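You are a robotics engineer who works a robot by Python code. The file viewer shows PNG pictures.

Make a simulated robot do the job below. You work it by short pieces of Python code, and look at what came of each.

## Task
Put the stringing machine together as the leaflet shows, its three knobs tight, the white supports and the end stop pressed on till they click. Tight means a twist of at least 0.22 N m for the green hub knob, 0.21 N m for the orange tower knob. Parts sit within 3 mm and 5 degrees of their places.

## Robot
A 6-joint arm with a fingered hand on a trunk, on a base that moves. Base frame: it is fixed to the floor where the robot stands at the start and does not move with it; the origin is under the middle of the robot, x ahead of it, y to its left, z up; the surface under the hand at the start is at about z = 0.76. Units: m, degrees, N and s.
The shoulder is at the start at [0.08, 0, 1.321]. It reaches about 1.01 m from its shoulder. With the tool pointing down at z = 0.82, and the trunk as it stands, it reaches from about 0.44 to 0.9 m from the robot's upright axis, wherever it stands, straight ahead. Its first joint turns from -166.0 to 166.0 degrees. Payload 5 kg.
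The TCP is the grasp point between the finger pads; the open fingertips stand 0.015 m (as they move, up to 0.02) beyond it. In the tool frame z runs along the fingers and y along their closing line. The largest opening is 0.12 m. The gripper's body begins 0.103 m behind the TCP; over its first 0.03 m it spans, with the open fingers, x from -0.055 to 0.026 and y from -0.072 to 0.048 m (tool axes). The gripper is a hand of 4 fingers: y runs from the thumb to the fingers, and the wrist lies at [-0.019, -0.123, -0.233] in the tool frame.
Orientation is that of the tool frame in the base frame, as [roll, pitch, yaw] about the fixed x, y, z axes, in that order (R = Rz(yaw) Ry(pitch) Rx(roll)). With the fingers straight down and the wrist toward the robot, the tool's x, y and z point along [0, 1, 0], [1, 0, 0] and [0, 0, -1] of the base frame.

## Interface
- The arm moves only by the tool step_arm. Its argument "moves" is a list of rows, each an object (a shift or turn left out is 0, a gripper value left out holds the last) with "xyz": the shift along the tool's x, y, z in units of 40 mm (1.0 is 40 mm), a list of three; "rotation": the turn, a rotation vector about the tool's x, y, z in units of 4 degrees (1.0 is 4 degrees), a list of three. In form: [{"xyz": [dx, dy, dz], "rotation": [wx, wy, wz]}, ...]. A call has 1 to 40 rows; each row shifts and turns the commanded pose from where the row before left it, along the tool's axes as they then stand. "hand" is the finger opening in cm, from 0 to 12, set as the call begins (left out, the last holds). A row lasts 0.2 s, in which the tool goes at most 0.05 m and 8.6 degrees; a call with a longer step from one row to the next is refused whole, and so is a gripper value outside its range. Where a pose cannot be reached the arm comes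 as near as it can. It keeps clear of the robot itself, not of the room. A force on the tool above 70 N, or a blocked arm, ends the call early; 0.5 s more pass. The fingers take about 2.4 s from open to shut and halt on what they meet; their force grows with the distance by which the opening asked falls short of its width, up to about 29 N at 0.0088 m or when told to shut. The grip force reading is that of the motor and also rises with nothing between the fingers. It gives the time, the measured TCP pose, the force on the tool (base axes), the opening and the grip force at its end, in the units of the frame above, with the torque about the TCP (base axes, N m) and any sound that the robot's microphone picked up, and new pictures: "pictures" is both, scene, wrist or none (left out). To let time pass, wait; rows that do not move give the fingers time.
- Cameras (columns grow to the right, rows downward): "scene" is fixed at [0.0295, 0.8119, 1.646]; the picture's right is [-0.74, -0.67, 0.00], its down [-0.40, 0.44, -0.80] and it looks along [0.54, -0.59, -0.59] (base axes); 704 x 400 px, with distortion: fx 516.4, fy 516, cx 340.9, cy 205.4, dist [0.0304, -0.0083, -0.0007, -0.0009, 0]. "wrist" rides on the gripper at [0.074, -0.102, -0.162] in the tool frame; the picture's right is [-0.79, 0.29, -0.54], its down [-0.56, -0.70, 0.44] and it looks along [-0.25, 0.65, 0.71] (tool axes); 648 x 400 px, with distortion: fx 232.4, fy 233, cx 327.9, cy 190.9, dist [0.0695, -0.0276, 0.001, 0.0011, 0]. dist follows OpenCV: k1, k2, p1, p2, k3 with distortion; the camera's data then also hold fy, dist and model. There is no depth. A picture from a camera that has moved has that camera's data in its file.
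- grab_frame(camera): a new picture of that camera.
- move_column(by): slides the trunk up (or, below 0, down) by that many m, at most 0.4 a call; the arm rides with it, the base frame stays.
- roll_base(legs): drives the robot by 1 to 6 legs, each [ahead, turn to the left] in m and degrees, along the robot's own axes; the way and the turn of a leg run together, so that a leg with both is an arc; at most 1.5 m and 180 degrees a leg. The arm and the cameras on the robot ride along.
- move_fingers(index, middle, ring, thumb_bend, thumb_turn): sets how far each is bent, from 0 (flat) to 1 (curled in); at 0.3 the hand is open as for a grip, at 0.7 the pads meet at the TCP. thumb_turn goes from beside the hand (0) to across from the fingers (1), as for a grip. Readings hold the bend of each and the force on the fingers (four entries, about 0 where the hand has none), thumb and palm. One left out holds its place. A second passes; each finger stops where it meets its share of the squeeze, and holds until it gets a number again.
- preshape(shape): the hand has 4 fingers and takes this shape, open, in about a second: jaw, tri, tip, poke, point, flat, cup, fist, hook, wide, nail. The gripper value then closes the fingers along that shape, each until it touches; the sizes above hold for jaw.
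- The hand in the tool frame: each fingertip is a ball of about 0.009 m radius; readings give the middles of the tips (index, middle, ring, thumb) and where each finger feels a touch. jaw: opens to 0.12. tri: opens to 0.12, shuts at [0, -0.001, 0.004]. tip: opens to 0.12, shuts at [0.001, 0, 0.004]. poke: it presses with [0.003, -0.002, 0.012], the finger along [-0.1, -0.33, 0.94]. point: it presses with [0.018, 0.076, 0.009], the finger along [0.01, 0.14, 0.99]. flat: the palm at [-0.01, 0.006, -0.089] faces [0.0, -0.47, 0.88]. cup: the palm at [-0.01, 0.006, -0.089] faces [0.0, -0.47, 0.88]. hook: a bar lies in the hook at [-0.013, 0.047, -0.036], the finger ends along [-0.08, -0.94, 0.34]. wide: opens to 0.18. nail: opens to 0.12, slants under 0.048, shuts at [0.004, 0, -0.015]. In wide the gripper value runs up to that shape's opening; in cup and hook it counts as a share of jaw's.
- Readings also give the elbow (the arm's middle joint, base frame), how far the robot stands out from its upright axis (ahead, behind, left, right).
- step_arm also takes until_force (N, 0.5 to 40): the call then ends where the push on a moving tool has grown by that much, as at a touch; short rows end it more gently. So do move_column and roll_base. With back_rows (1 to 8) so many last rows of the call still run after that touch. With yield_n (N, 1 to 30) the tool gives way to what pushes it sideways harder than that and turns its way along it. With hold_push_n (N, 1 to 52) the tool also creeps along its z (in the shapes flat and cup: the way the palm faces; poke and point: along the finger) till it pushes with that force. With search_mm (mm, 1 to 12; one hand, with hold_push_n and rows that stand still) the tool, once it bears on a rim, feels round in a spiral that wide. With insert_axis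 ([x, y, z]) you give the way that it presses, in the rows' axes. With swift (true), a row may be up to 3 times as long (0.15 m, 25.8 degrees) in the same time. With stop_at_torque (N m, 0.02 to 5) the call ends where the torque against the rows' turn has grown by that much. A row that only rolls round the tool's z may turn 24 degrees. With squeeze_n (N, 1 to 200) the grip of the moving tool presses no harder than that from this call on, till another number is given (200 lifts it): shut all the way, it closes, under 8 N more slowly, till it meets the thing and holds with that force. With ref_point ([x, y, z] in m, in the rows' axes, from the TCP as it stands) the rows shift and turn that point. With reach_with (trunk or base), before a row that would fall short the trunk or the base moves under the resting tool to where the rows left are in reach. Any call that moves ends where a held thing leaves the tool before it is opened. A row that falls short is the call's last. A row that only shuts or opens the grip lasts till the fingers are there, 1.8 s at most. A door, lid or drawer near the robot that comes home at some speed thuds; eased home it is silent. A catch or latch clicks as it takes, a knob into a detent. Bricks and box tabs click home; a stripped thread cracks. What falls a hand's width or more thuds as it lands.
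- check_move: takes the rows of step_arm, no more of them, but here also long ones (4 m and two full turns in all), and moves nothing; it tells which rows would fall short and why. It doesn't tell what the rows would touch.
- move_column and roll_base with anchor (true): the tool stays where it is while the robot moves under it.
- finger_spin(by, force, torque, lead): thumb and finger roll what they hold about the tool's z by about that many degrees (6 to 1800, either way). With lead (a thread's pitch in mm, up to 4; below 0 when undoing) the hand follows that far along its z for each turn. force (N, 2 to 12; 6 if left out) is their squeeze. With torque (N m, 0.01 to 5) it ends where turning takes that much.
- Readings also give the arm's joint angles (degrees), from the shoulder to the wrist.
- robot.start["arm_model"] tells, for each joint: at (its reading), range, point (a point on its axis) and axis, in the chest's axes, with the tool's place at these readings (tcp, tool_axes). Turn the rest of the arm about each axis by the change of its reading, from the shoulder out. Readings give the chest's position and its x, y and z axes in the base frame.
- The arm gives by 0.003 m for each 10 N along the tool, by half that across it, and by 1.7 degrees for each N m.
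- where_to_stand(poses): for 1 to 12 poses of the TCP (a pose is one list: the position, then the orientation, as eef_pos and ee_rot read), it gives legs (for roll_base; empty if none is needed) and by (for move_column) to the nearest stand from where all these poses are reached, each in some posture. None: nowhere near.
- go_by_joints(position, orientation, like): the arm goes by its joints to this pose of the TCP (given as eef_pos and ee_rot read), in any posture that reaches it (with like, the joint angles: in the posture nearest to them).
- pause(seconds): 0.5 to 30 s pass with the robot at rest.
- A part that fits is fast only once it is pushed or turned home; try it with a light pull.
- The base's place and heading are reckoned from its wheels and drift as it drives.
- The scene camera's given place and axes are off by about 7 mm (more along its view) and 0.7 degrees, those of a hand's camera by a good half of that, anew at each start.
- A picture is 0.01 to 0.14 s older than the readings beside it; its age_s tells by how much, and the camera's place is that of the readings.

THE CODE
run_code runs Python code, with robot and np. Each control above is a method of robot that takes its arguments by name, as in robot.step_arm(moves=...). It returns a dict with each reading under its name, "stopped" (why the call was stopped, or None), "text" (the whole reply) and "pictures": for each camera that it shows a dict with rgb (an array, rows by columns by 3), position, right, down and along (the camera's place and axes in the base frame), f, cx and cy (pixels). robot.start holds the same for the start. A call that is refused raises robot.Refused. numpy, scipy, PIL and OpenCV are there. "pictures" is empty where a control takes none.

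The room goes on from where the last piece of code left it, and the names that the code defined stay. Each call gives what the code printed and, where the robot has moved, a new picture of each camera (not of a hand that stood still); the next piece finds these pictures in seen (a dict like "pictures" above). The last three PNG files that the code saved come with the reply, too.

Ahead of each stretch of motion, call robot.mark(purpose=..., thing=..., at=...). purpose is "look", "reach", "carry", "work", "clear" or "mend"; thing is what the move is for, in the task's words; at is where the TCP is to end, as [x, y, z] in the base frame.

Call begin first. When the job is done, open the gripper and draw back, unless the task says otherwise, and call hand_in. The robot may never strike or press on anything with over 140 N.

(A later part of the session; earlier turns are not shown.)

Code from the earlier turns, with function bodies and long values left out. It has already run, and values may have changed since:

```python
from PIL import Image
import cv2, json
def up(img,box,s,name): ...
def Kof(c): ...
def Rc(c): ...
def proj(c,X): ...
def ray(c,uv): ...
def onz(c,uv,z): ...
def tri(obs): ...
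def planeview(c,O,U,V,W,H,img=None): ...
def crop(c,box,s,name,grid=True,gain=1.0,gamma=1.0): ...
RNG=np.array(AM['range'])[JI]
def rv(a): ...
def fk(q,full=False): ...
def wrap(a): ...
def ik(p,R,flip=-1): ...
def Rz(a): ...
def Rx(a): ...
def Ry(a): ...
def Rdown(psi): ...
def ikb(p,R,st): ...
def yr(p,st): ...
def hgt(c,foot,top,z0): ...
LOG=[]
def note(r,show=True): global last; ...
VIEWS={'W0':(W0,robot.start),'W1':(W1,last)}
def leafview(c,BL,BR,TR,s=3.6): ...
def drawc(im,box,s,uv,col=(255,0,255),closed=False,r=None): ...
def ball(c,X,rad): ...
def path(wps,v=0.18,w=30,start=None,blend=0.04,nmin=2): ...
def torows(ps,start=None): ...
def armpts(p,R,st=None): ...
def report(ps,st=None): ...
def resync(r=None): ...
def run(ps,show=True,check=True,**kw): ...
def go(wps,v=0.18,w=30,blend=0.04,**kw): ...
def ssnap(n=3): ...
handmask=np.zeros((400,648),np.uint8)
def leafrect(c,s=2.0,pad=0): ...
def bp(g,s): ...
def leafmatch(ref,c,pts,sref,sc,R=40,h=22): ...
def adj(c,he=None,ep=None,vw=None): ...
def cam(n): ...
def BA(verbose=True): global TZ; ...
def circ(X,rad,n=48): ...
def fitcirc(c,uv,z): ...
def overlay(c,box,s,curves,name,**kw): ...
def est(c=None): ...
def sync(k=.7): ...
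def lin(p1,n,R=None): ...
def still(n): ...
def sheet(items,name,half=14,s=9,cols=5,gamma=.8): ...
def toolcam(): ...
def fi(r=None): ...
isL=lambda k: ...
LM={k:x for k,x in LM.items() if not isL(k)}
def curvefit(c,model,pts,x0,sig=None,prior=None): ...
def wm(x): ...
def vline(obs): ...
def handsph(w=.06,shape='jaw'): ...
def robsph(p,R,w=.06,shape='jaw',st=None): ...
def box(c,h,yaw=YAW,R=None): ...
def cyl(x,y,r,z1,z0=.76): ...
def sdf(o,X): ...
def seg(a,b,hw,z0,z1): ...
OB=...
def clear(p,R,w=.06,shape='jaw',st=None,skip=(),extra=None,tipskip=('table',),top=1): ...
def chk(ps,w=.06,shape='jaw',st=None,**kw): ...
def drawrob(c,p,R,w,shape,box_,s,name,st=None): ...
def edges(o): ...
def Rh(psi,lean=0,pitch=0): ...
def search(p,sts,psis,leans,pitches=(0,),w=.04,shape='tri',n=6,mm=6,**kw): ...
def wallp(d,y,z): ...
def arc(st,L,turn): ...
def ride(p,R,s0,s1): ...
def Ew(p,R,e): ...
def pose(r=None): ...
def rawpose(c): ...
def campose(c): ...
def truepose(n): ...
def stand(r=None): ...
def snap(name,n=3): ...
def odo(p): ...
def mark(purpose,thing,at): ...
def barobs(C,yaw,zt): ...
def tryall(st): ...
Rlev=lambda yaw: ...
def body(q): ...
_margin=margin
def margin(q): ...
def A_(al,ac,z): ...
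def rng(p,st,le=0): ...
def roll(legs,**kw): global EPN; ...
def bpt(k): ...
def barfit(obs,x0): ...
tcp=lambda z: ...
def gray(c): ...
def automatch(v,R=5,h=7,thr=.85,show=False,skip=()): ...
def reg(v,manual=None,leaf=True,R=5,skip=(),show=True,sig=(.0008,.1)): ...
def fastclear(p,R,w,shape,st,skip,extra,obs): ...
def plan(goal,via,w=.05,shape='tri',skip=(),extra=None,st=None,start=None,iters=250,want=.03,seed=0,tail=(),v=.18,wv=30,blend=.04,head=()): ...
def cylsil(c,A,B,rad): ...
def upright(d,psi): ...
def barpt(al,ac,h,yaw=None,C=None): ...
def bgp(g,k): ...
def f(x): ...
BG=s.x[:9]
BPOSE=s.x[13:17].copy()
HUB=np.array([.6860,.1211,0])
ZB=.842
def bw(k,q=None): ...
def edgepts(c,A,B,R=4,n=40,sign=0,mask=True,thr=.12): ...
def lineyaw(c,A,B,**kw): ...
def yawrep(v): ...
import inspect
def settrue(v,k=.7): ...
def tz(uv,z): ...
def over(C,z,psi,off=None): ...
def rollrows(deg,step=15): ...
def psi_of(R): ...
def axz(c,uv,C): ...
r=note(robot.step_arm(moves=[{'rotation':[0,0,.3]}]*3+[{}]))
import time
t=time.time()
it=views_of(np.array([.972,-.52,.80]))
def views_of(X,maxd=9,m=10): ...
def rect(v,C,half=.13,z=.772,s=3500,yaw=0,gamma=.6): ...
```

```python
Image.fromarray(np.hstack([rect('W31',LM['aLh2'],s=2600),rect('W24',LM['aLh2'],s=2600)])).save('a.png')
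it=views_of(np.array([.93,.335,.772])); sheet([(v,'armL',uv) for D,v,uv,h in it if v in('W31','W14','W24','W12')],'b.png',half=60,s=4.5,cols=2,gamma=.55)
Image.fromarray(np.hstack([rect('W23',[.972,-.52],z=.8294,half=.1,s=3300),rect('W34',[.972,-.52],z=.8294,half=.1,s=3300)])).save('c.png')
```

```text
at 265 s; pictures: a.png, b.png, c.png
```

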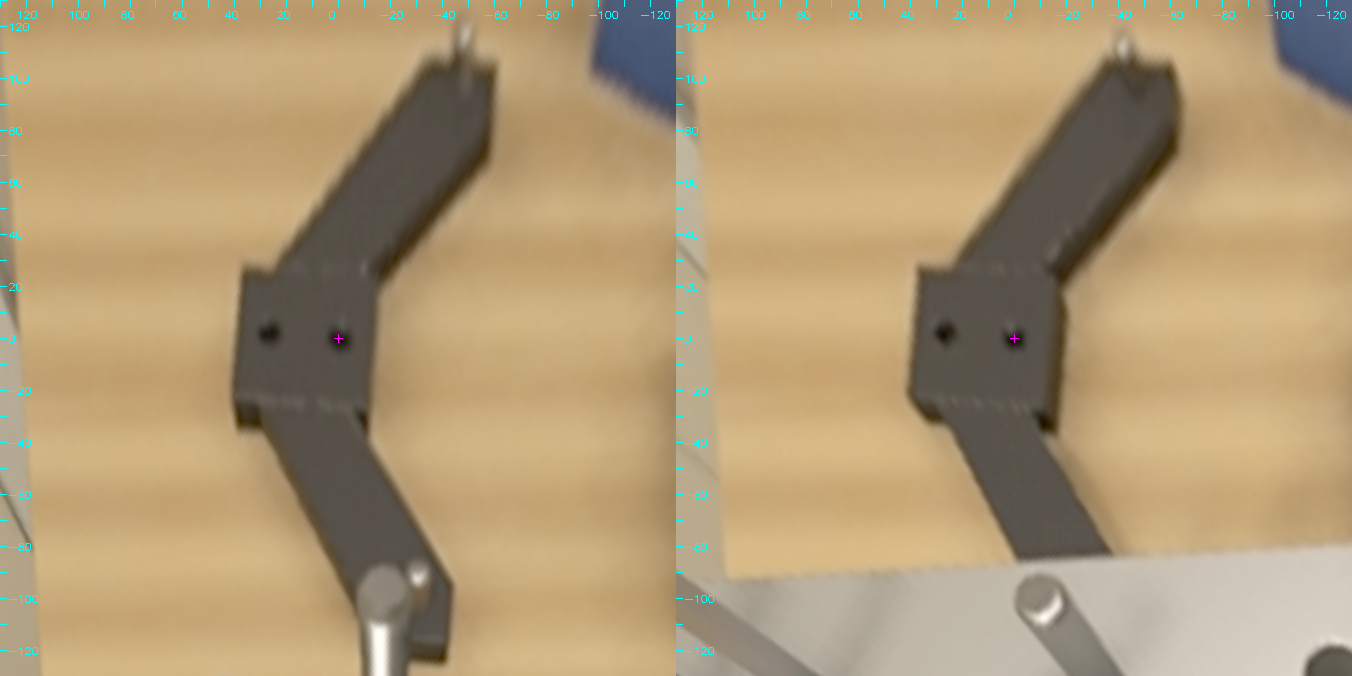

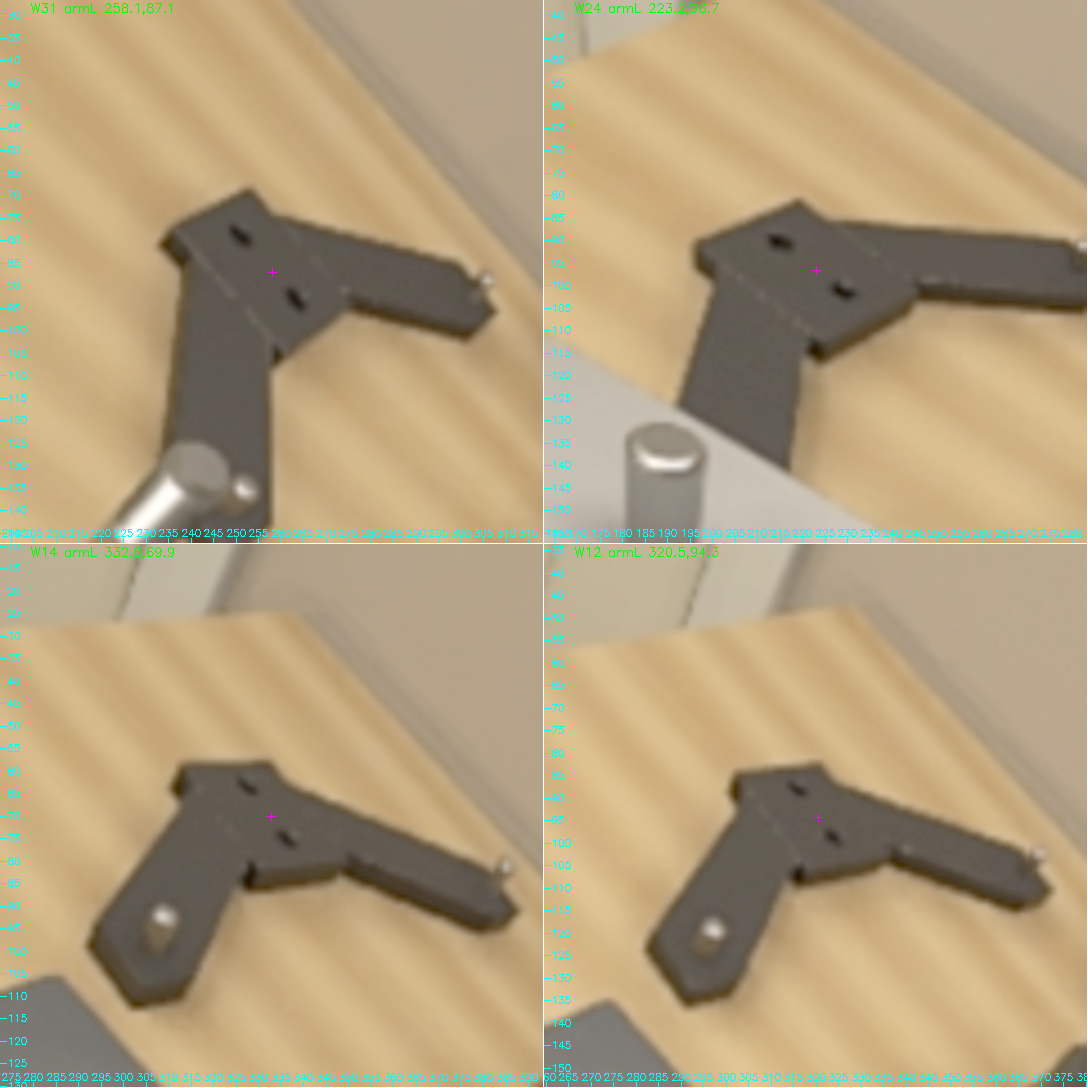

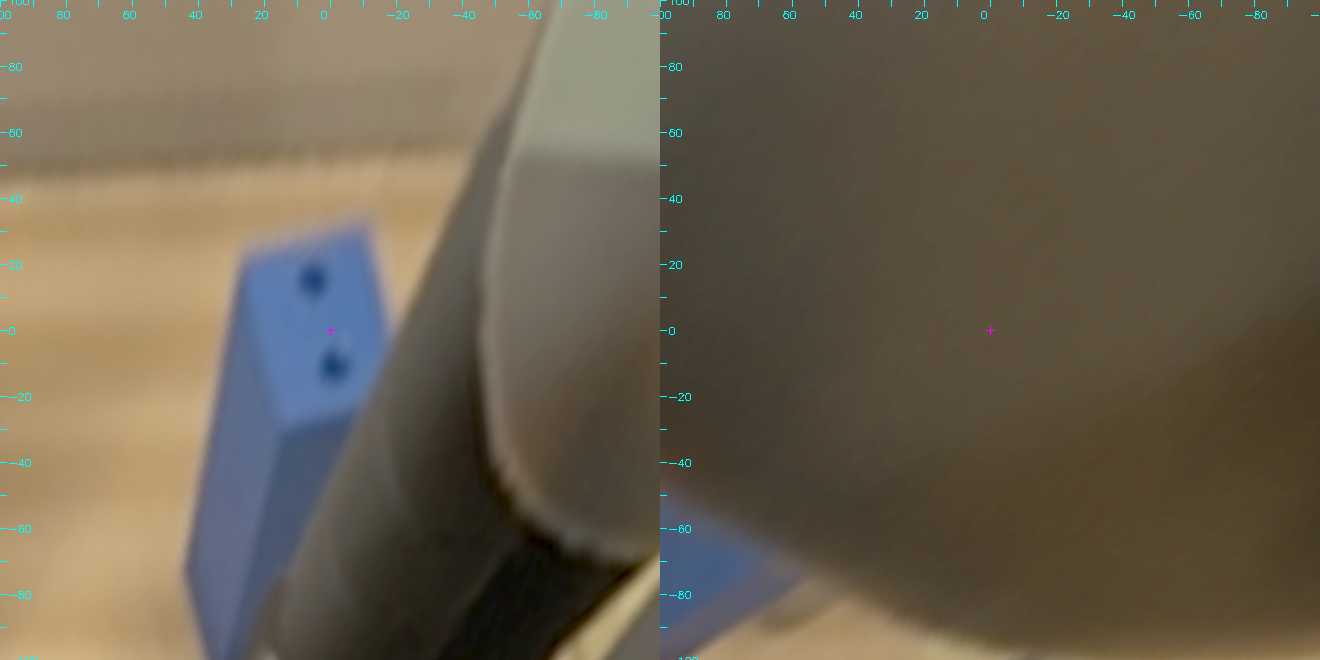

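```python
YB=3.3; BV=Rz(YB)@[0,1,0]; BU=Rz(YB)@[1,0,0]; HC3=np.array([.6860,.1210,0])
def B_(al,ac=0,z=0): return HC3+al*BV+ac*BU+[0,0,z]
TL,TR=B_(.1982),B_(-.1982)
def mg(p,psi,st,le=0,pi=0): return margin(ikb(p,Rh(psi,le,pi),st))
CZ=(1.26,1.32,1.38,1.44,1.50,1.55)
def best(poses,xyh,czs=CZ):
    "poses share one trunk height"
    r=[(min(mg(p,psi,(*xyh,cz)) for p,psi in poses),cz) for cz in czs]; return max(r)
def col(xy,z0,z1,psi): return [((xy[0],xy[1],z),psi) for z in(z0,z1)]
JOB={}
for a in(-30,60): JOB['pick blueL %d'%a]=col((1.0544,.1922),.815,.92,a)
for a in(13.5,-76.5): JOB['pick blueR %d'%a]=col((.974,-.518),.815,.92,a)
for a in(3.3,93.3,-86.7):
    JOB['put L %d'%a]=col(TL,.897,1.005,a); JOB['put R %d'%a]=col(TR,.897,1.005,a)
for a in(-94.7,85.3): JOB['pick armL %d'%a]=col((.9305,.337),.776,.85,a)
for a in(10,): JOB['pick armR %d'%a]=col((.703,-.45),.776,.85,a)
S=[(.244,-.01,-30.5),(.30,-.043,-30.5),(.35,-.072,-30.5),(.30,-.1,0),(.35,-.1,0),(.25,-.1,0),(.33,0,20),(.3,.1,0),(.3,-.2,0),(.3,-.25,30),(.3,.2,-30)]
print(' '*18,' '.join('%-9s'%('%d'%i) for i in range(len(S))))
for k,P in JOB.items(): print('%-18s'%k,' '.join('%3.0f@%.2f '%best(P,s) for s in S))
```

```text
0         1         2         3         4         5         6         7         8         9         10       
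pick blueL -30      27@1.26   25@1.32   26@1.38   24@1.32   25@1.38   23@1.26   34@1.44   38@1.44   14@1.26  -99@1.55   39@1.44 
pick blueL 60       14@1.26   30@1.32   35@1.38   32@1.32   33@1.38   19@1.26   28@1.38   28@1.38   27@1.26   19@1.26   24@1.38 
pick blueR 13      -99@1.55   25@1.26   29@1.38   26@1.32   29@1.38   17@1.26  -99@1.55  -99@1.55   30@1.38   31@1.38  -99@1.55 
pick blueR -76      15@1.26   29@1.32   35@1.44   33@1.38   36@1.44   26@1.32   31@1.26  -99@1.55   33@1.44   33@1.44  -99@1.55 
put L 3             13@1.50    9@1.55    6@1.55   23@1.55   18@1.55   27@1.55    9@1.50    1@1.44   26@1.55   27@1.55   -0@1.44 
put R 3              5@1.44   -7@1.38  -20@1.32   -9@1.38  -21@1.32    2@1.44   -5@1.44    6@1.44   -6@1.38   -2@1.44   20@1.55 
put L 93            26@1.55   22@1.55   17@1.50   29@1.55   28@1.55   29@1.55   21@1.55   15@1.55   37@1.55   38@1.55    9@1.55 
put R 93            -5@1.55   -5@1.55   -4@1.55   -4@1.55   -6@1.55   -3@1.55  -15@1.55  -17@1.55    5@1.55    6@1.55  -16@1.55 
put L -86          -11@1.55  -13@1.55  -15@1.55  -13@1.55  -17@1.55  -15@1.50  -22@1.55  -20@1.55  -23@1.38  -20@1.38  -17@1.55 
put R -86            0@1.55   -5@1.55  -10@1.55   -7@1.55   -9@1.55   -5@1.55    2@1.55   11@1.55  -15@1.55  -14@1.55   20@1.55 
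pick armL -94      -99@1.55  -99@1.55  -99@1.55  -99@1.55  -99@1.55  -99@1.55   -6@1.32    2@1.38  -99@1.55  -99@1.55    1@1.38 
pick armL 85        24@1.26   30@1.32   31@1.32   31@1.32   35@1.38   21@1.26   31@1.44   29@1.44   14@1.26  -99@1.55   28@1.44 
pick armR 10        31@1.44   34@1.50   37@1.55   28@1.55   22@1.55   35@1.50   10@1.38   23@1.38   18@1.55   12@1.55   19@1.26
at 265 s; pictures: none, as the robot has not moved
```

```python
IL,IR=B_(.1845),B_(-.1845); SL,SR=B_(.1249),B_(-.1249)
JOB={}
for a in(-30,60): JOB['pk blueL %d'%a]=col((1.0544,.1922),.815,.90,a)
for a in(13.5,-76.5): JOB['pk blueR %d'%a]=col((.974,-.518),.815,.90,a)
for a in(3.3,93.3,-86.7):
    JOB['tw L %d'%a]=col(TL,.897,1.005,a); JOB['tw R %d'%a]=col(TR,.897,1.005,a)
for a in(93.3,-86.7):
    JOB['arm L %d'%a]=col(TL,.927,.968,a); JOB['arm R %d'%a]=col(TR,.927,.968,a)
for a in(-94.7,85.3): JOB['pk armL %d'%a]=col((.9305,.337),.776,.83,a)
for a in(10,-170): JOB['pk armR %d'%a]=col((.703,-.45),.776,.83,a)
def along(d,s=(.244,-.01,-30.5)): return (s[0]+d*np.cos(np.radians(s[2])),s[1]+d*np.sin(np.radians(s[2])),s[2])
S=[along(d) for d in(-.15,-.1,-.05,0,.05,.1,.15)]+[(.244,-.01,h) for h in(-60,0,30)]+[(.19,.02,0),(.15,-.2,0)]
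print(' '*14,' '.join('%-9s'%('%d'%i) for i in range(len(S))))
for k,P in JOB.items(): print('%-14s'%k,' '.join('%3.0f@%.2f '%best(P,s,(1.2,)+CZ) for s in S))
print(RNG)
```

```text
0         1         2         3         4         5         6         7         8         9         10        11       
pk blueL -30   -99@1.55  -99@1.55   19@1.20   27@1.26   29@1.32   28@1.38   26@1.38   12@1.20   29@1.32   31@1.32   28@1.20  -99@1.55 
pk blueL 60    -99@1.55  -99@1.55  -99@1.55   25@1.20   29@1.26   32@1.32   37@1.38  -99@1.55   25@1.26   24@1.20  -99@1.55  -99@1.55 
pk blueR 13    -99@1.55  -99@1.55  -99@1.55  -99@1.55   24@1.20   28@1.32   28@1.38  -99@1.55  -99@1.55  -99@1.55  -99@1.55   10@1.20 
pk blueR -76   -99@1.55  -99@1.55  -99@1.55   25@1.20   31@1.32   35@1.38   38@1.44   18@1.20   18@1.20  -99@1.55  -99@1.55   13@1.20 
tw L 3          27@1.55   21@1.50   17@1.50   13@1.50   10@1.55    7@1.55    4@1.55   -3@1.55   21@1.55   27@1.55   27@1.55   32@1.50 
tw R 3          38@1.55   30@1.55   16@1.50    5@1.44   -5@1.38  -16@1.38  -23@1.32    8@1.44    5@1.44    9@1.44   19@1.50   28@1.55 
tw L 93         23@1.55   23@1.55   24@1.55   26@1.55   23@1.55   18@1.50   15@1.44    8@1.55   23@1.55   20@1.55   21@1.55   28@1.50 
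tw R 93          2@1.55   -1@1.55   -4@1.55   -5@1.55   -6@1.55   -5@1.55   -3@1.55   -2@1.55   -8@1.55   -9@1.55   -6@1.55    9@1.55 
tw L -86        -7@1.50   -4@1.55   -8@1.55  -11@1.55  -13@1.55  -14@1.55  -15@1.55  -25@1.44  -14@1.55  -14@1.55  -10@1.55  -99@1.55 
tw R -86        11@1.55    8@1.55    4@1.55    0@1.55   -4@1.55   -8@1.55  -13@1.55   -1@1.55    4@1.55    8@1.55    8@1.55   -4@1.55 
arm L 93        28@1.55   28@1.55   29@1.55   29@1.55   24@1.50   19@1.44   16@1.44    8@1.55   28@1.55   24@1.55   26@1.55   35@1.50 
arm R 93         7@1.55    3@1.55    1@1.55   -0@1.55   -1@1.55   -0@1.55    2@1.55    3@1.55   -3@1.55   -5@1.55   -1@1.55   14@1.55 
arm L -86        6@1.55    1@1.55   -2@1.55   -5@1.55   -7@1.55   -9@1.55   -9@1.55  -24@1.44   -9@1.55   -9@1.55   -5@1.55  -99@1.55 
arm R -86       16@1.55   12@1.55    9@1.55    5@1.55    1@1.55   -3@1.55   -8@1.55    4@1.55    8@1.55   12@1.55   12@1.55    1@1.55 
pk armL -94    -99@1.55  -99@1.55  -99@1.55  -99@1.55  -99@1.55  -99@1.55  -99@1.55  -99@1.55  -99@1.55  -99@1.55  -99@1.55  -99@1.55 
pk armL 85     -99@1.55  -99@1.55   17@1.20   24@1.20   28@1.26   34@1.32   34@1.32   11@1.20   26@1.26   25@1.32   24@1.20  -99@1.55 
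pk armR 10      27@1.26   31@1.38   33@1.44   34@1.44   38@1.50   40@1.55   32@1.55   36@1.44   34@1.44    8@1.38   32@1.38   45@1.50 
pk armR -170   -99@1.55   -8@1.20   -4@1.32   -3@1.38    0@1.44    6@1.50   11@1.55   -3@1.38    1@1.38   -1@1.32   -5@1.26   -9@1.38 
[[-164.  164.]
 [ -66.  124.]
 [   2.  147.]
 [-164.  164.]
 [-115.  115.]
 [-172.  172.]]
at 265 s; pictures: none, as the robot has not moved
```

```python
def rep(name,xy,zs,psis,stands,czs,w,skip,le=0,shape='tri'):
    for s in stands:
        for psi in psis:
            o=[]
            for cz in czs:
                r=[clear([xy[0],xy[1],z],Rh(psi,le),w,shape,(*s,cz),skip=skip) for z in zs]; m=min(x[1] for x in r)
                if m>4: c=min(x[0] for x in r); o.append('%.2f: m%.0f %.0f %s/%s'%(cz,m,c[0]*1e3,c[1],c[2]))
            print(name,np.round(s,2),psi,' | '.join(o))
S=[along(d) for d in(0,.05,.1)]+[(.244,-.01,0)]
rep('blueL',(1.0544,.1922),(.815,.9),(-30,60),S,(1.2,1.26,1.32,1.38,1.44),.06,('blueL',))
rep('blueR',(.974,-.518),(.815,.9),(13.5,-76.5),S,(1.2,1.26,1.32,1.38,1.44),.06,('blueR',))
rep('armL',(.9305,.337),(.776,.83),(85.3,),S,(1.2,1.26,1.32,1.38,1.44),.07,('armL1','armL2'))
```

```text
blueL [  0.24  -0.01 -30.5 ] -30 1.20: m23 -11 rod/fore | 1.26: m27 -10 rod/fore | 1.32: m14 2 rod/fore
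blueL [  0.24  -0.01 -30.5 ] 60 1.20: m25 -33 leaflet/fore | 1.26: m14 -27 leaflet/fore
blueL [  0.29  -0.04 -30.5 ] -30 1.20: m17 -18 rod/fore | 1.26: m22 -18 rod/fore | 1.32: m29 -14 rod/fore | 1.38: m14 4 rod/fore
blueL [  0.29  -0.04 -30.5 ] 60 1.20: m23 -38 leaflet/fore | 1.26: m29 -34 leaflet/fore | 1.32: m25 -28 leaflet/fore
blueL [  0.33  -0.06 -30.5 ] -30 1.20: m12 -25 rod/fore | 1.26: m17 -26 rod/fore | 1.32: m24 -25 rod/fore | 1.38: m28 -12 rod/fore | 1.44: m5 11 wall/fing
blueL [  0.33  -0.06 -30.5 ] 60 1.20: m19 -42 leaflet/fore | 1.26: m25 -38 leaflet/fore | 1.32: m32 -33 leaflet/fore | 1.38: m29 -26 leaflet/fore | 1.44: m6 -20 leaflet/wrist
blueL [ 0.24 -0.01  0.  ] -30 1.20: m20 -5 rod/fore | 1.26: m25 -5 rod/fore | 1.32: m29 -1 rod/fore | 1.38: m13 11 wall/fing
blueL [ 0.24 -0.01  0.  ] 60 1.20: m24 -35 leaflet/fore | 1.26: m25 -30 leaflet/fore | 1.32: m11 -23 leaflet/fore
blueR [  0.24  -0.01 -30.5 ] 13.5 
blueR [  0.24  -0.01 -30.5 ] -76.5 1.20: m25 -8 clampR/fing | 1.26: m15 -8 clampR/fing
blueR [  0.29  -0.04 -30.5 ] 13.5 1.20: m24 17 clampR/curl | 1.26: m19 17 clampR/curl
blueR [  0.29  -0.04 -30.5 ] -76.5 1.20: m21 -8 clampR/fing | 1.26: m27 -8 clampR/fing | 1.32: m31 -8 clampR/fing | 1.38: m17 -8 clampR/fing
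blueR [  0.33  -0.06 -30.5 ] 13.5 1.20: m15 17 clampR/curl | 1.26: m21 17 clampR/curl | 1.32: m28 17 clampR/curl | 1.38: m19 17 clampR/curl
blueR [  0.33  -0.06 -30.5 ] -76.5 1.20: m14 -8 clampR/fing | 1.26: m20 -8 clampR/fing | 1.32: m27 -8 clampR/fing | 1.38: m35 -8 clampR/fing | 1.44: m25 -8 clampR/fing
blueR [ 0.24 -0.01  0.  ] 13.5 
blueR [ 0.24 -0.01  0.  ] -76.5 1.20: m18 -8 clampR/fing
armL [  0.24  -0.01 -30.5 ] 85.3 1.20: m24 -29 rod/fore | 1.26: m24 -28 rod/fore | 1.32: m5 -27 rod/fore
armL [  0.29  -0.04 -30.5 ] 85.3 1.20: m22 -37 rod/fore | 1.26: m28 -36 rod/fore | 1.32: m26 -36 rod/fore
armL [  0.33  -0.06 -30.5 ] 85.3 1.20: m20 -44 rod/fore | 1.26: m27 -44 rod/fore | 1.32: m34 -43 rod/fore | 1.38: m23 -43 rod/fore
armL [ 0.24 -0.01  0.  ] 85.3 1.20: m19 -24 rod/fore | 1.26: m26 -22 rod/fore | 1.32: m24 -23 rod/fore
at 265 s; pictures: none, as the robot has not moved
```

```python
LEGS=np.array([(.51,.385),(.585,-.615)])
def legok(x,y): return np.linalg.norm(LEGS-[x,y],axis=1).min()>.39
for s in [(.33,0,20),(.40,-.02,20),(.40,-.02,45),(.36,0,45),(.45,-.03,45),(.3,.05,30)]:
    for psi in(-94.7,-85,-75,-62.7):
        o=[]
        for cz in(1.26,1.32,1.38,1.44,1.5,1.55):
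            q=ikb([.9305,.337,.776],Rh(psi),(*s,cz))
            if q is not None: o.append((round(margin(q)),cz,q.round().tolist()))
        print(s,legok(*s[:2]),psi,max(o) if o else None)
for i,r in enumerate(LOG[:32]): print(i,r['t'],r['shape'],r['eef_pos'],r['width'],r['finger_force'],r['wrist_force'],r['fingertips'][0],r['fingertips'][3])
```

```text
(0.33, 0, 20) True -94.7 (8, 1.32, [-20.0, 52.0, 29.0, -27.0, -107.0, 133.0])
(0.33, 0, 20) True -85 (7, 1.32, [-21.0, 46.0, 42.0, -31.0, -108.0, 122.0])
(0.33, 0, 20) True -75 (17, 1.38, [-22.0, 44.0, 35.0, -33.0, -96.0, 118.0])
(0.33, 0, 20) True -62.7 (20, 1.38, [-22.0, 37.0, 48.0, -36.0, -95.0, 105.0])
(0.4, -0.02, 20) True -94.7 (8, 1.38, [-25.0, 44.0, 35.0, -24.0, -107.0, 139.0])
(0.4, -0.02, 20) True -85 (8, 1.38, [-27.0, 39.0, 44.0, -28.0, -107.0, 129.0])
(0.4, -0.02, 20) True -75 (15, 1.44, [-28.0, 39.0, 33.0, -31.0, -94.0, 127.0])
(0.4, -0.02, 20) True -62.7 (22, 1.44, [-28.0, 32.0, 46.0, -34.0, -93.0, 114.0])
(0.4, -0.02, 45) True -94.7 (7, 1.38, [3.0, 42.0, 39.0, -25.0, -108.0, 135.0])
(0.4, -0.02, 45) True -85 (8, 1.38, [2.0, 37.0, 47.0, -30.0, -107.0, 125.0])
(0.4, -0.02, 45) True -75 (20, 1.44, [1.0, 37.0, 38.0, -32.0, -94.0, 123.0])
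(0.4, -0.02, 45) True -62.7 (23, 1.44, [-0.0, 30.0, 49.0, -35.0, -92.0, 110.0])
(0.36, 0, 45) True -94.7 (8, 1.38, [6.0, 48.0, 26.0, -26.0, -100.0, 135.0])
(0.36, 0, 45) True -85 (13, 1.38, [5.0, 42.0, 39.0, -30.0, -102.0, 124.0])
(0.36, 0, 45) True -75 (14, 1.38, [5.0, 36.0, 49.0, -34.0, -101.0, 113.0])
(0.36, 0, 45) True -62.7 (25, 1.44, [4.0, 34.0, 43.0, -36.0, -87.0, 109.0])
(0.45, -0.03, 45) True -94.7 (14, 1.44, [-1.0, 40.0, 32.0, -23.0, -101.0, 142.0])
(0.45, -0.03, 45) True -85 (13, 1.44, [-3.0, 35.0, 42.0, -27.0, -102.0, 133.0])
(0.45, -0.03, 45) True -75 (14, 1.44, [-4.0, 30.0, 50.0, -31.0, -101.0, 123.0])
(0.45, -0.03, 45) True -62.7 (21, 1.5, [-5.0, 30.0, 39.0, -34.0, -86.0, 120.0])
(0.3, 0.05, 30) True -94.7 (8, 1.32, [-4.0, 48.0, 36.0, -30.0, -107.0, 125.0])
(0.3, 0.05, 30) True -85 (8, 1.38, [-5.0, 48.0, 26.0, -32.0, -94.0, 123.0])
(0.3, 0.05, 30) True -75 (20, 1.38, [-5.0, 41.0, 41.0, -35.0, -95.0, 111.0])
(0.3, 0.05, 30) True -62.7 (23, 1.38, [-5.0, 34.0, 53.0, -37.0, -92.0, 98.0])
0 3.9 jaw [0.7925, -0.3364, 1.0055] 0.1197 0.0 [-0.2, -0.2, 0.0] [0.0076, 0.0678, 0.0048] [0.0002, -0.0691, 0.0021]
1 4.8 nail [0.7928, -0.3365, 1.0052] 0.1129 0.2 [0.4, 0.3, -0.2] [-0.0005, 0.068, 0.003] [0.0, -0.0704, 0.0017]
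2 6.9 nail [0.884, -0.4273, 0.874] 0.0622 0.0 [0.7, -0.5, 0.2] [-0.0006, 0.0391, -0.003] [-0.0005, -0.0408, -0.0048]
3 8.9 nail [0.9017, -0.4247, 0.7832] 0.0622 0.1 [0.0, -0.1, -0.2] [-0.0006, 0.0403, -0.0033] [-0.0005, -0.0408, -0.0048]
4 11.1 nail [0.9027, -0.4244, 0.7669] 0.0616 0.0 [-0.8, 0.6, 0.2] [-0.0008, 0.0392, -0.0038] [0.0, -0.0407, -0.0054]
5 14.4 nail [0.9018, -0.4247, 0.764] 0.0 6.5 [0.3, 1.1, 0.2] [0.007, 0.005, -0.0149] [0.0018, -0.009, -0.0169]
6 15.9 nail [0.9019, -0.4248, 0.8275] 0.03 0.0 [0.0, -0.2, 0.3] [0.0035, 0.0234, -0.0148] [0.0029, -0.0249, -0.0154]
7 16.8 tri [0.902, -0.4248, 0.8273] 0.1109 0.1 [0.1, -0.2, 0.8] [0.0103, 0.0664, 0.0049] [0.0008, -0.0681, 0.0028]
8 18.7 tri [0.9029, -0.4276, 0.7841] 0.0639 0.1 [-0.4, 0.1, 0.7] [0.0114, 0.0409, 0.005] [0.0004, -0.0419, 0.005]
9 20.6 tri [0.9045, -0.4269, 0.7756] 0.0643 0.1 [-0.7, 0.2, 0.5] [0.0114, 0.0409, 0.005] [0.0004, -0.0419, 0.005]
10 21.9 tri [0.9045, -0.4271, 0.7755] 0.0458 5.0 [-0.5, -0.1, 3.1] [0.0118, 0.0322, 0.0039] [-0.0001, -0.0308, 0.0024]
11 23.0 tri [0.9032, -0.4271, 0.7853] 0.037 0.1 [0.0, 0.0, 0.1] [0.0112, 0.0292, 0.0048] [-0.0007, -0.0304, 0.0034]
12 23.8 tri [0.904, -0.4261, 0.7841] 0.0521 0.1 [-0.1, 0.9, -1.1] [0.0112, 0.0362, 0.0051] [-0.0002, -0.0386, 0.0037]
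13 25.7 tri [0.9056, -0.4263, 0.7767] 0.0554 0.1 [0.3, -0.3, 0.4] [0.0112, 0.0362, 0.0051] [-0.0002, -0.0386, 0.0037]
14 26.6 tri [0.9052, -0.4262, 0.7765] 0.0554 0.0 [1.4, 1.3, 5.1] [0.0112, 0.0362, 0.0051] [-0.0002, -0.0386, 0.0037]
15 28.3 tri [0.9032, -0.4268, 0.7762] 0.0401 4.8 [-0.4, 0.2, 4.9] [0.0123, 0.0267, 0.0046] [0.0001, -0.0332, 0.0042]
16 30.2 tri [0.9051, -0.4268, 0.7755] 0.0486 0.0 [-0.5, 0.7, 2.3] [0.011, 0.0318, 0.0048] [-0.0003, -0.037, 0.0031]
17 31.0 tri [0.9055, -0.4269, 0.7737] 0.0518 0.0 [0.8, -0.4, 7.3] [0.011, 0.0318, 0.0048] [0.0, -0.0393, 0.0021]
18 32.1 tri [0.9046, -0.4259, 0.7752] 0.0445 9.9 [-2.4, 1.1, 8.1] [0.0103, 0.0275, 0.0051] [0.0007, -0.0365, 0.004]
19 34.0 tri [0.9041, -0.4259, 0.7863] 0.0366 0.0 [-0.8, -0.8, -1.0] [0.0124, 0.0279, 0.0047] [0.0004, -0.0292, 0.0031]
20 36.1 tri [0.902, -0.4234, 0.7778] 0.0524 0.0 [0.3, -0.8, 0.5] [0.012, 0.0357, 0.0042] [0.0001, -0.0366, 0.0041]
21 37.7 tri [0.901, -0.4233, 0.7752] 0.0526 0.2 [0.8, -1.0, 1.6] [0.012, 0.0357, 0.0042] [0.0001, -0.0366, 0.0041]
22 39.4 tri [0.901, -0.4235, 0.7751] 0.0433 4.8 [-1.9, -0.5, 4.5] [0.0117, 0.0293, 0.0057] [0.0002, -0.0332, 0.0028]
23 42.0 tri [0.9038, -0.4253, 0.8218] 0.0578 0.1 [0.4, 0.1, 0.4] [0.0116, 0.0384, 0.005] [-0.0002, -0.0403, 0.0029]
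24 42.9 nail [0.9038, -0.4252, 0.8215] 0.1104 0.1 [-1.0, 0.7, -0.3] [0.0008, 0.0652, 0.0039] [-0.0005, -0.0693, 0.0018]
25 44.9 nail [0.903, -0.4258, 0.7805] 0.0513 0.1 [-0.1, -0.5, 0.0] [0.0023, 0.0336, -0.0121] [0.0018, -0.0361, -0.0138]
26 45.9 nail [0.9006, -0.426, 0.7711] 0.0513 0.0 [0.4, 0.6, 0.2] [0.0023, 0.0336, -0.0121] [0.0018, -0.0361, -0.0138]
27 48.3 nail [0.9006, -0.4264, 0.7582] 0.0508 0.2 [-0.2, 0.1, 0.1] [0.0018, 0.0356, -0.0132] [0.0018, -0.0361, -0.0138]
28 49.0 nail [0.9009, -0.4264, 0.7583] 0.0508 0.1 [0.3, -0.2, 3.6] [0.0017, 0.0345, -0.0123] [0.0018, -0.0361, -0.0138]
29 51.0 nail [0.8994, -0.4275, 0.7545] 0.0436 7.9 [-0.2, 0.1, 4.1] [0.0034, 0.0312, -0.0159] [0.0034, -0.0316, -0.016]
30 53.0 nail [0.9002, -0.4262, 0.796] 0.0266 0.3 [-0.6, 0.4, -0.4] [0.0044, 0.0209, -0.0148] [0.0029, -0.0225, -0.0174]
31 54.9 nail [0.8989, -0.4367, 0.7623] 0.0505 0.0 [-0.5, 0.3, 0.0] [0.0016, 0.0345, -0.0135] [0.0016, -0.0354, -0.0143]
at 265 s; pictures: none, as the robot has not moved
```

```python
for i,r in enumerate(LOG[32:48],32): print(i,r['t'],r['shape'],r['eef_pos'],r['ee_rot'],r['width'],r['finger_force'],r['wrist_force'],r['fingertips'][0],r['fingertips'][3],r.get('touch'))
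for i in(10,15,18,22,29): print(i,LOG[i].get('touch'),LOG[i]['ee_rot'])
```

```text
32 56.3 nail [0.8992, -0.4377, 0.7566] [179.6, -0.1, 84.8] 0.0503 0.0 [0.2, -0.7, 4.9] [0.0016, 0.0345, -0.0135] [0.0015, -0.0346, -0.0144] [[0.0066, 0.0308, -0.0032], None, None, [-0.0023, -0.028, -0.0029]]
33 57.8 nail [0.8998, -0.4365, 0.7541] [179.7, 0.0, 84.7] 0.0434 4.5 [-1.2, -0.8, 3.4] [0.0029, 0.0308, -0.0148] [0.0031, -0.0321, -0.016] [[0.0041, 0.026, -0.0109], None, None, [0.0024, -0.0254, -0.0134]]
34 58.8 nail [0.8984, -0.4365, 0.76] [179.8, 0.1, 84.7] 0.0424 5.0 [0.3, -0.2, -0.4] [0.0034, 0.0306, -0.0135] [0.0031, -0.0321, -0.016] [[-0.0013, 0.0248, -0.0071], None, None, [-0.0025, -0.0244, -0.0073]]
35 59.8 nail [0.8986, -0.4367, 0.7603] [179.8, 0.1, 84.7] 0.0424 5.0 [-0.9, -0.5, -1.5] [0.0034, 0.0306, -0.0135] [0.0031, -0.0321, -0.016] [[-0.0009, 0.025, -0.0072], None, None, [-0.0022, -0.0242, -0.007]]
36 60.6 nail [0.8987, -0.4367, 0.7599] [179.8, 0.1, 84.7] 0.0419 11.2 [0.3, 0.2, -0.4] [0.0036, 0.0314, -0.0149] [0.0031, -0.0321, -0.016] [[-0.0016, 0.0255, -0.0066], None, None, [-0.0012, -0.0247, -0.006]]
37 61.9 nail [0.9008, -0.4386, 0.7629] [179.8, 0.1, 84.7] 0.0418 11.0 [0.5, 0.6, -0.2] [0.0025, 0.03, -0.015] [0.0031, -0.0321, -0.016] [[-0.001, 0.0249, -0.0066], None, None, [-0.0026, -0.025, -0.0065]]
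38 62.8 nail [0.8999, -0.4369, 0.7595] [179.8, 0.1, 84.7] 0.0422 10.2 [1.1, -0.1, 0.5] [0.0025, 0.03, -0.015] [0.0031, -0.0321, -0.016] [[-0.0022, 0.0245, -0.0067], None, None, [-0.0014, -0.0243, -0.0074]]
39 64.3 nail [0.8989, -0.4372, 0.7576] [179.8, 0.1, 84.7] 0.0493 0.0 [0.0, -0.3, 0.1] [0.0028, 0.0332, -0.0141] [0.0028, -0.0346, -0.0153] None
40 65.0 nail [0.902, -0.4315, 0.7565] [179.8, 0.1, 84.7] 0.0493 0.0 [0.1, -0.7, -0.1] [0.0028, 0.0332, -0.0141] [0.0028, -0.0346, -0.0153] None
41 66.7 nail [0.9003, -0.4314, 0.7596] [179.7, 0.1, 84.7] 0.0418 10.0 [-1.3, -0.6, 2.9] [0.0027, 0.0301, -0.0144] [0.0014, -0.0319, -0.0157] [[-0.0017, 0.025, -0.0087], None, None, [-0.0007, -0.0246, -0.0087]]
42 68.1 nail [0.8996, -0.4311, 0.7656] [179.8, 0.1, 84.7] 0.0406 10.0 [-0.6, -0.8, -1.1] [0.0035, 0.0301, -0.0133] [0.0027, -0.0314, -0.0164] [[-0.0026, 0.0239, -0.006], None, None, [-0.0021, -0.0254, -0.0061]]
43 73.8 nail [0.6878, 0.0387, 0.8691] [-180.0, 0.1, 110.3] 0.0408 9.9 [0.6, -0.1, -0.1] [0.0035, 0.0301, -0.0133] [0.0027, -0.0314, -0.0164] [[-0.0035, 0.0246, -0.0067], None, None, [-0.0015, -0.0253, -0.0056]]
44 75.7 nail [0.6825, 0.1271, 0.8669] [-178.1, -5.1, 115.1] 0.0408 10.4 [-0.2, -0.4, -1.2] [0.0035, 0.0301, -0.0133] [0.0027, -0.0314, -0.0164] [[-0.0031, 0.0236, -0.0067], None, None, [-0.0023, -0.0249, -0.0053]]
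45 76.5 nail [0.6835, 0.1249, 0.8618] [-178.1, -5.2, 115.1] 0.0408 10.1 [-0.3, -0.3, -1.1] [0.0035, 0.0301, -0.0133] [0.0027, -0.0314, -0.0164] [[-0.0037, 0.0234, -0.0072], None, None, [-0.0018, -0.0253, -0.0057]]
46 79.0 nail [0.684, 0.1243, 0.8409] [-178.1, -5.2, 115.1] 0.041 10.4 [0.4, 1.0, 0.1] [0.0029, 0.0298, -0.0145] [0.0027, -0.0314, -0.0164] [[-0.0029, 0.0245, -0.0065], None, None, [-0.0016, -0.0251, -0.0066]]
47 81.9 nail [0.6839, 0.1256, 0.8142] [-178.2, -5.2, 115.1] 0.0412 10.2 [1.5, -0.7, 0.7] [0.0028, 0.0289, -0.0151] [0.0019, -0.0318, -0.0162] [[-0.0015, 0.0237, -0.0082], [-0.0038, -0.0017, -0.0428], None, [-0.0013, -0.0268, -0.0066]]
10 [[0.0107, 0.025, 0.0073], [-0.0067, 0.0243, 0.0072], None, [0.0014, -0.0257, 0.008]] [-179.9, -0.1, 84.8]
15 [[0.011, 0.0212, 0.0094], [-0.0081, 0.0215, 0.0087], None, [0.002, -0.0324, 0.011]] [178.7, 0.3, 84.8]
18 [[0.0105, 0.0205, 0.0071], [-0.0074, 0.0205, 0.007], None, [0.0052, -0.0399, 0.0137]] [-179.8, 0.0, 84.7]
22 [[0.0118, 0.0218, 0.0067], [-0.008, 0.0226, 0.0068], None, [0.0009, -0.0283, 0.008]] [179.5, 0.2, 84.9]
29 [[0.0035, 0.0254, -0.0114], None, None, [0.0043, -0.026, -0.0142]] [179.9, 0.1, 85.2]
at 265 s; pictures: none, as the robot has not moved
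```

```python
Image.fromarray(np.hstack([rect('W23',LM['redhole'],z=.85,half=.06,s=3700),rect('W35',LM['redhole'],z=.85,half=.06,s=3700),rect('W36',LM['redhole'],z=.85,half=.06,s=3700)])).save('a.png')
it=views_of(np.array([.53,.238,.81])); print([(d,v) for d,v,_,h in it if not h])
sheet([(v,'clampL',uv) for D,v,uv,h in it if v in('W43','W37','W12','W15','W41','W11')],'b.png',half=60,s=3.7,cols=3,gamma=.7)
it=views_of(np.array([.979,-.59,.81])); print([(d,v,h) for d,v,_,h in it])
s=ssnap(); crop(s,(370,90,510,210),9,'c.png',gamma=.7)
```

```text
[(0.246, 'W12'), (0.255, 'W43'), (0.259, 'W42'), (0.271, 'W15'), (0.275, 'W40'), (0.275, 'W41'), (0.345, 'W37')]
[(0.321, 'W5', True), (0.322, 'W6', True), (0.323, 'W4', True), (0.327, 'W7', True), (0.328, 'W8', True), (0.328, 'W9', True), (0.331, 'W3', True), (0.333, 'W10', True), (0.381, 'W2', True), (0.453, 'W17', True), (0.517, 'W23', True), (0.53, 'W36', True), (0.541, 'W35', True), (0.56, 'W1', True), (0.65, 'W16', True), (0.723, 'W34', True), (0.725, 'W33', True), (0.768, 'W0', True), (0.868, 'W24', True), (0.885, 'W27', True), (0.889, 'W26', True), (0.896, 'W25', True), (0.9, 'W28', True), (0.915, 'W38', False), (0.917, 'W39', False), (0.923, 'W30', True), (0.936, 'W29', True), (1.007, 'W31', True), (1.007, 'W32', True)]
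at 265 s; pictures: a.png, b.png, c.png
```

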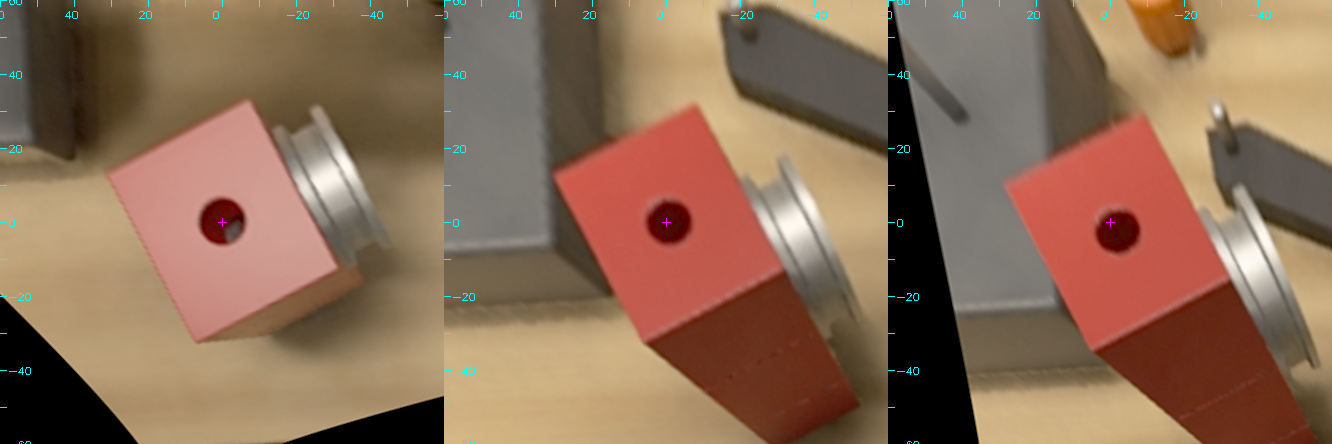

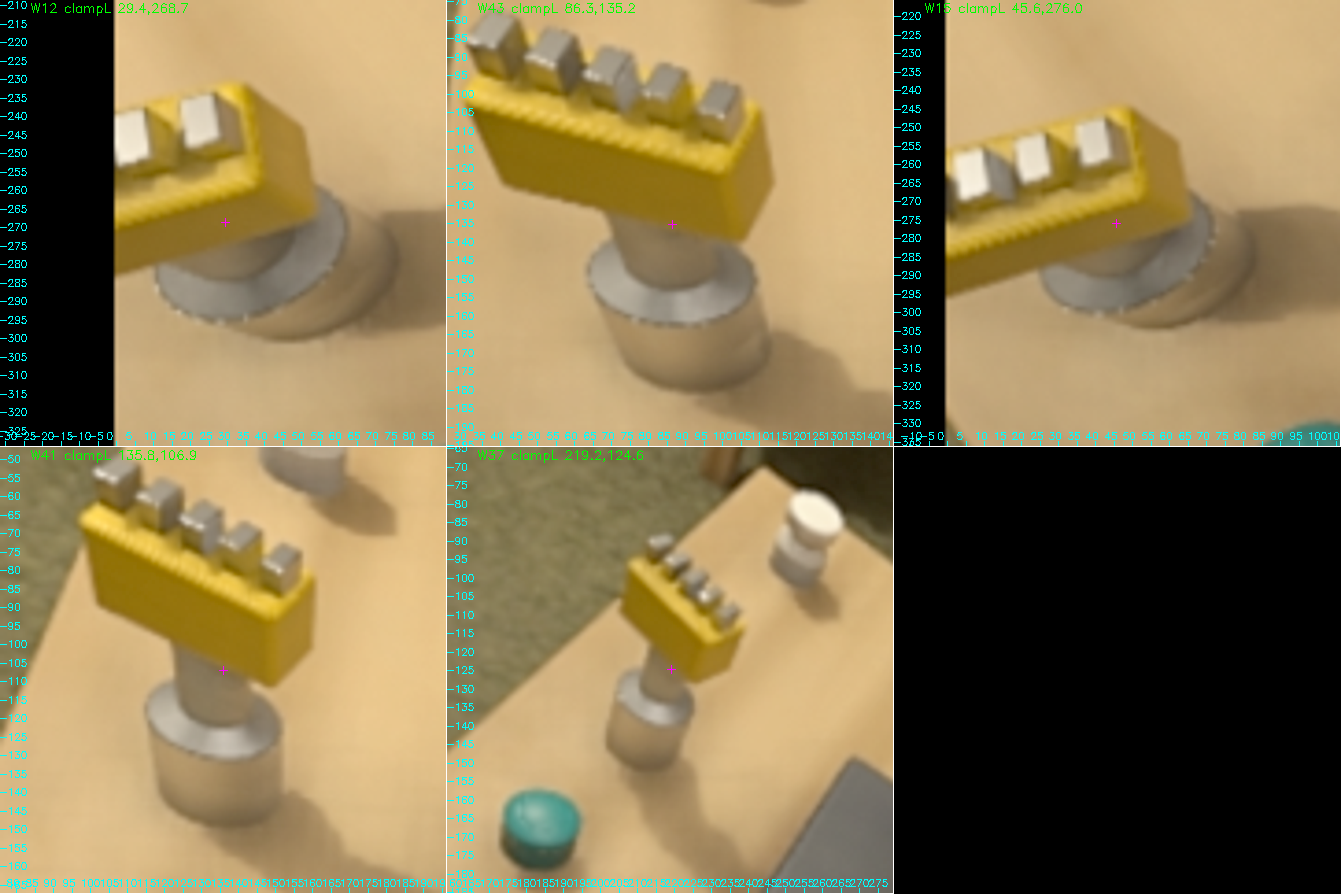

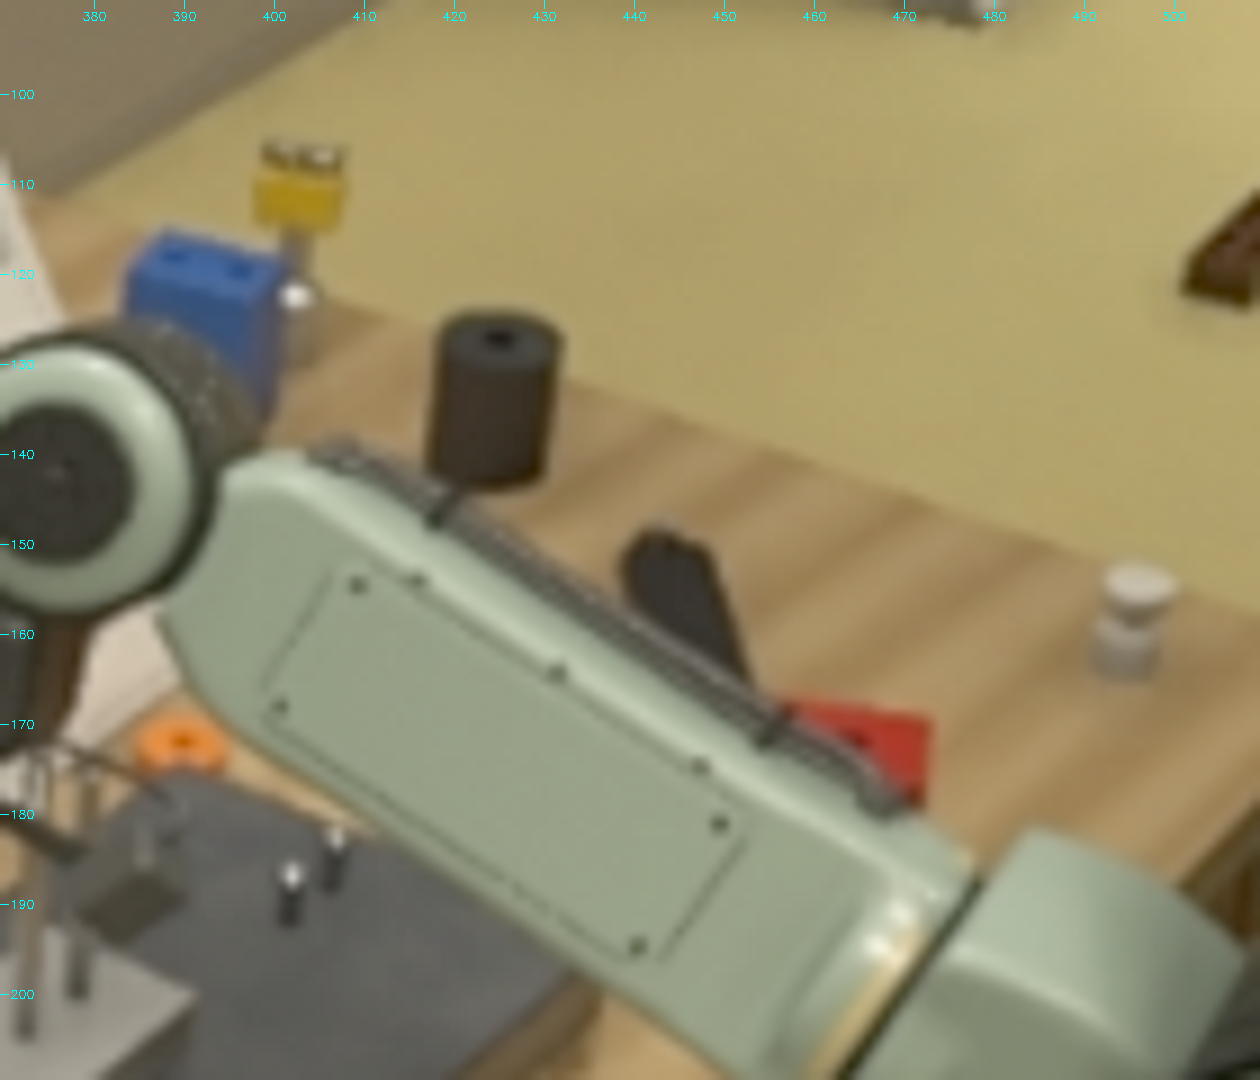

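```python
A,e=tri([(cam('W43'),(99.5,120)),(cam('W41'),(148.5,93.5)),(cam('W37'),(230,118)),(cam('W15'),(52,268.5))]); print(A,e)
B,e=tri([(cam('W43'),(109,102.5)),(cam('W41'),(160.5,81)),(cam('W37'),(239,113)),(cam('W15'),(50,244))]); print(B,e)
C,e=tri([(cam('W43'),(31,97)),(cam('W41'),(97,66.5)),(cam('W37'),(207.5,97.5))]); print(C,e)
print(np.degrees(np.arctan2(*(C-A)[1::-1])),np.linalg.norm(C-A),np.linalg.norm(B-A),(B+C)/2)
cs=cam(s); print(onz(cs,(398.3,108.5),A[2]),onz(cs,(407.8,109.3),A[2]),onz(cs,(425,127.3),.817))
```

```text
[0.5406 0.2292 0.8408] [array([ 0.2, -0. ]), array([-0.1, -0.7]), array([-1.4, -0.2]), array([ 2.5, -1.8])]
[0.5449 0.2438 0.8426] [array([ 0.2, -0.2]), array([-0.5, -0.1]), array([-0.1, -0. ]), array([ 0.6, -0.3])]
[0.5059 0.2469 0.831 ] [array([-1.9,  1.7]), array([0.8, 0.6]), array([ 1. , -0.7])]
152.95809531287117 0.04025573556034226 0.015378311055361797 [0.5254 0.2454 0.8368]
[ 0.9928 -0.5778  0.8408] [ 0.964  -0.5954  0.8408] [ 0.8656 -0.5632  0.817 ]
at 265 s; pictures: none, as the robot has not moved
```

```python
def mkobs(keys,more={}):
    os_=[OB[k] for k in keys]+list(more.values()); return (np.array([o[1] for o in os_]),np.array([np.linalg.norm(o[2]) if o[0]=='b' else np.hypot(o[2],o[3]) for o in os_]),os_)
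O1=mkobs(['rod','leaflet','boL','biL','boR','biR']); O2=mkobs(['rod','leaflet'])
def c2(xy,zs,psi,le=0): return [(np.array([xy[0],xy[1],z]),Rh(psi,le)) for z in zs]
J={}
J['pk blueL -30']=(c2((1.0544,.1922),(.815,.90),-30),O1)
J['pk blueR 13']=(c2((.974,-.518),(.815,.90),13.5),O1)
for a in(3.3,93.3,-86.7):
    J['tw L %d'%a]=(c2(TL,(.897,1.005),a),O2); J['tw R %d'%a]=(c2(TR,(.897,1.005),a),O2)
for a in(93.3,-86.7):
    J['arm L %d'%a]=(c2(TL,(.927,.968),a),O2); J['arm R %d'%a]=(c2(TR,(.927,.968),a),O2)
J['pk armL -94']=(c2((.9305,.337),(.776,.83),-94.7),O1)
J['pk armL 85']=(c2((.9305,.337),(.776,.83),85.3),O1)
for a in(10,-170): J['pk armR %d'%a]=(c2((.703,-.45),(.776,.83),a),O1)
GRID=[(x,y,h) for x in(.08,.14,.2,.26,.32,.38,.44) for y in np.arange(-.36,.26,.06).round(2) for h in(-60,-30,0,30,60) if legok(x,y)]
CZS=(1.2,1.26,1.32,1.38,1.44,1.5,1.55); print(len(GRID))
FE={}
def evaljob(k,grid=GRID,J=J):
    P,O=J[k]; out={}
    for s in grid:
        b=None
        for cz in CZS:
            st=(*s,cz); m=99
            for p,R in P:
                m=min(m,margin(ikb(p,R,st)))
                if m<5: break
            if m<5: continue
            c=min(fastclear(p,R,.06,'tri',st,(),None,O)[0] for p,R in P)
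            if c>.012 and (b is None or m>b[0]): b=(round(m),cz,round(c,3))
        if b: out[s]=b
    FE[k]=out
t=time.time()
for k in J: evaljob(k); print(k,len(FE[k]),round(time.time()-t))
```

```text
275
pk blueL -30 51 2
pk blueR 13 123 5
tw L 3 206 9
tw R 3 199 14
tw L 93 229 19
tw R 93 106 22
tw L -86 2 23
tw R -86 88 25
arm L 93 233 30
arm R 93 150 33
arm L -86 19 34
arm R -86 124 37
pk armL -94 0 37
pk armL 85 1 38
pk armR 10 199 43
pk armR -170 52 45
at 265 s; pictures: none, as the robot has not moved
```

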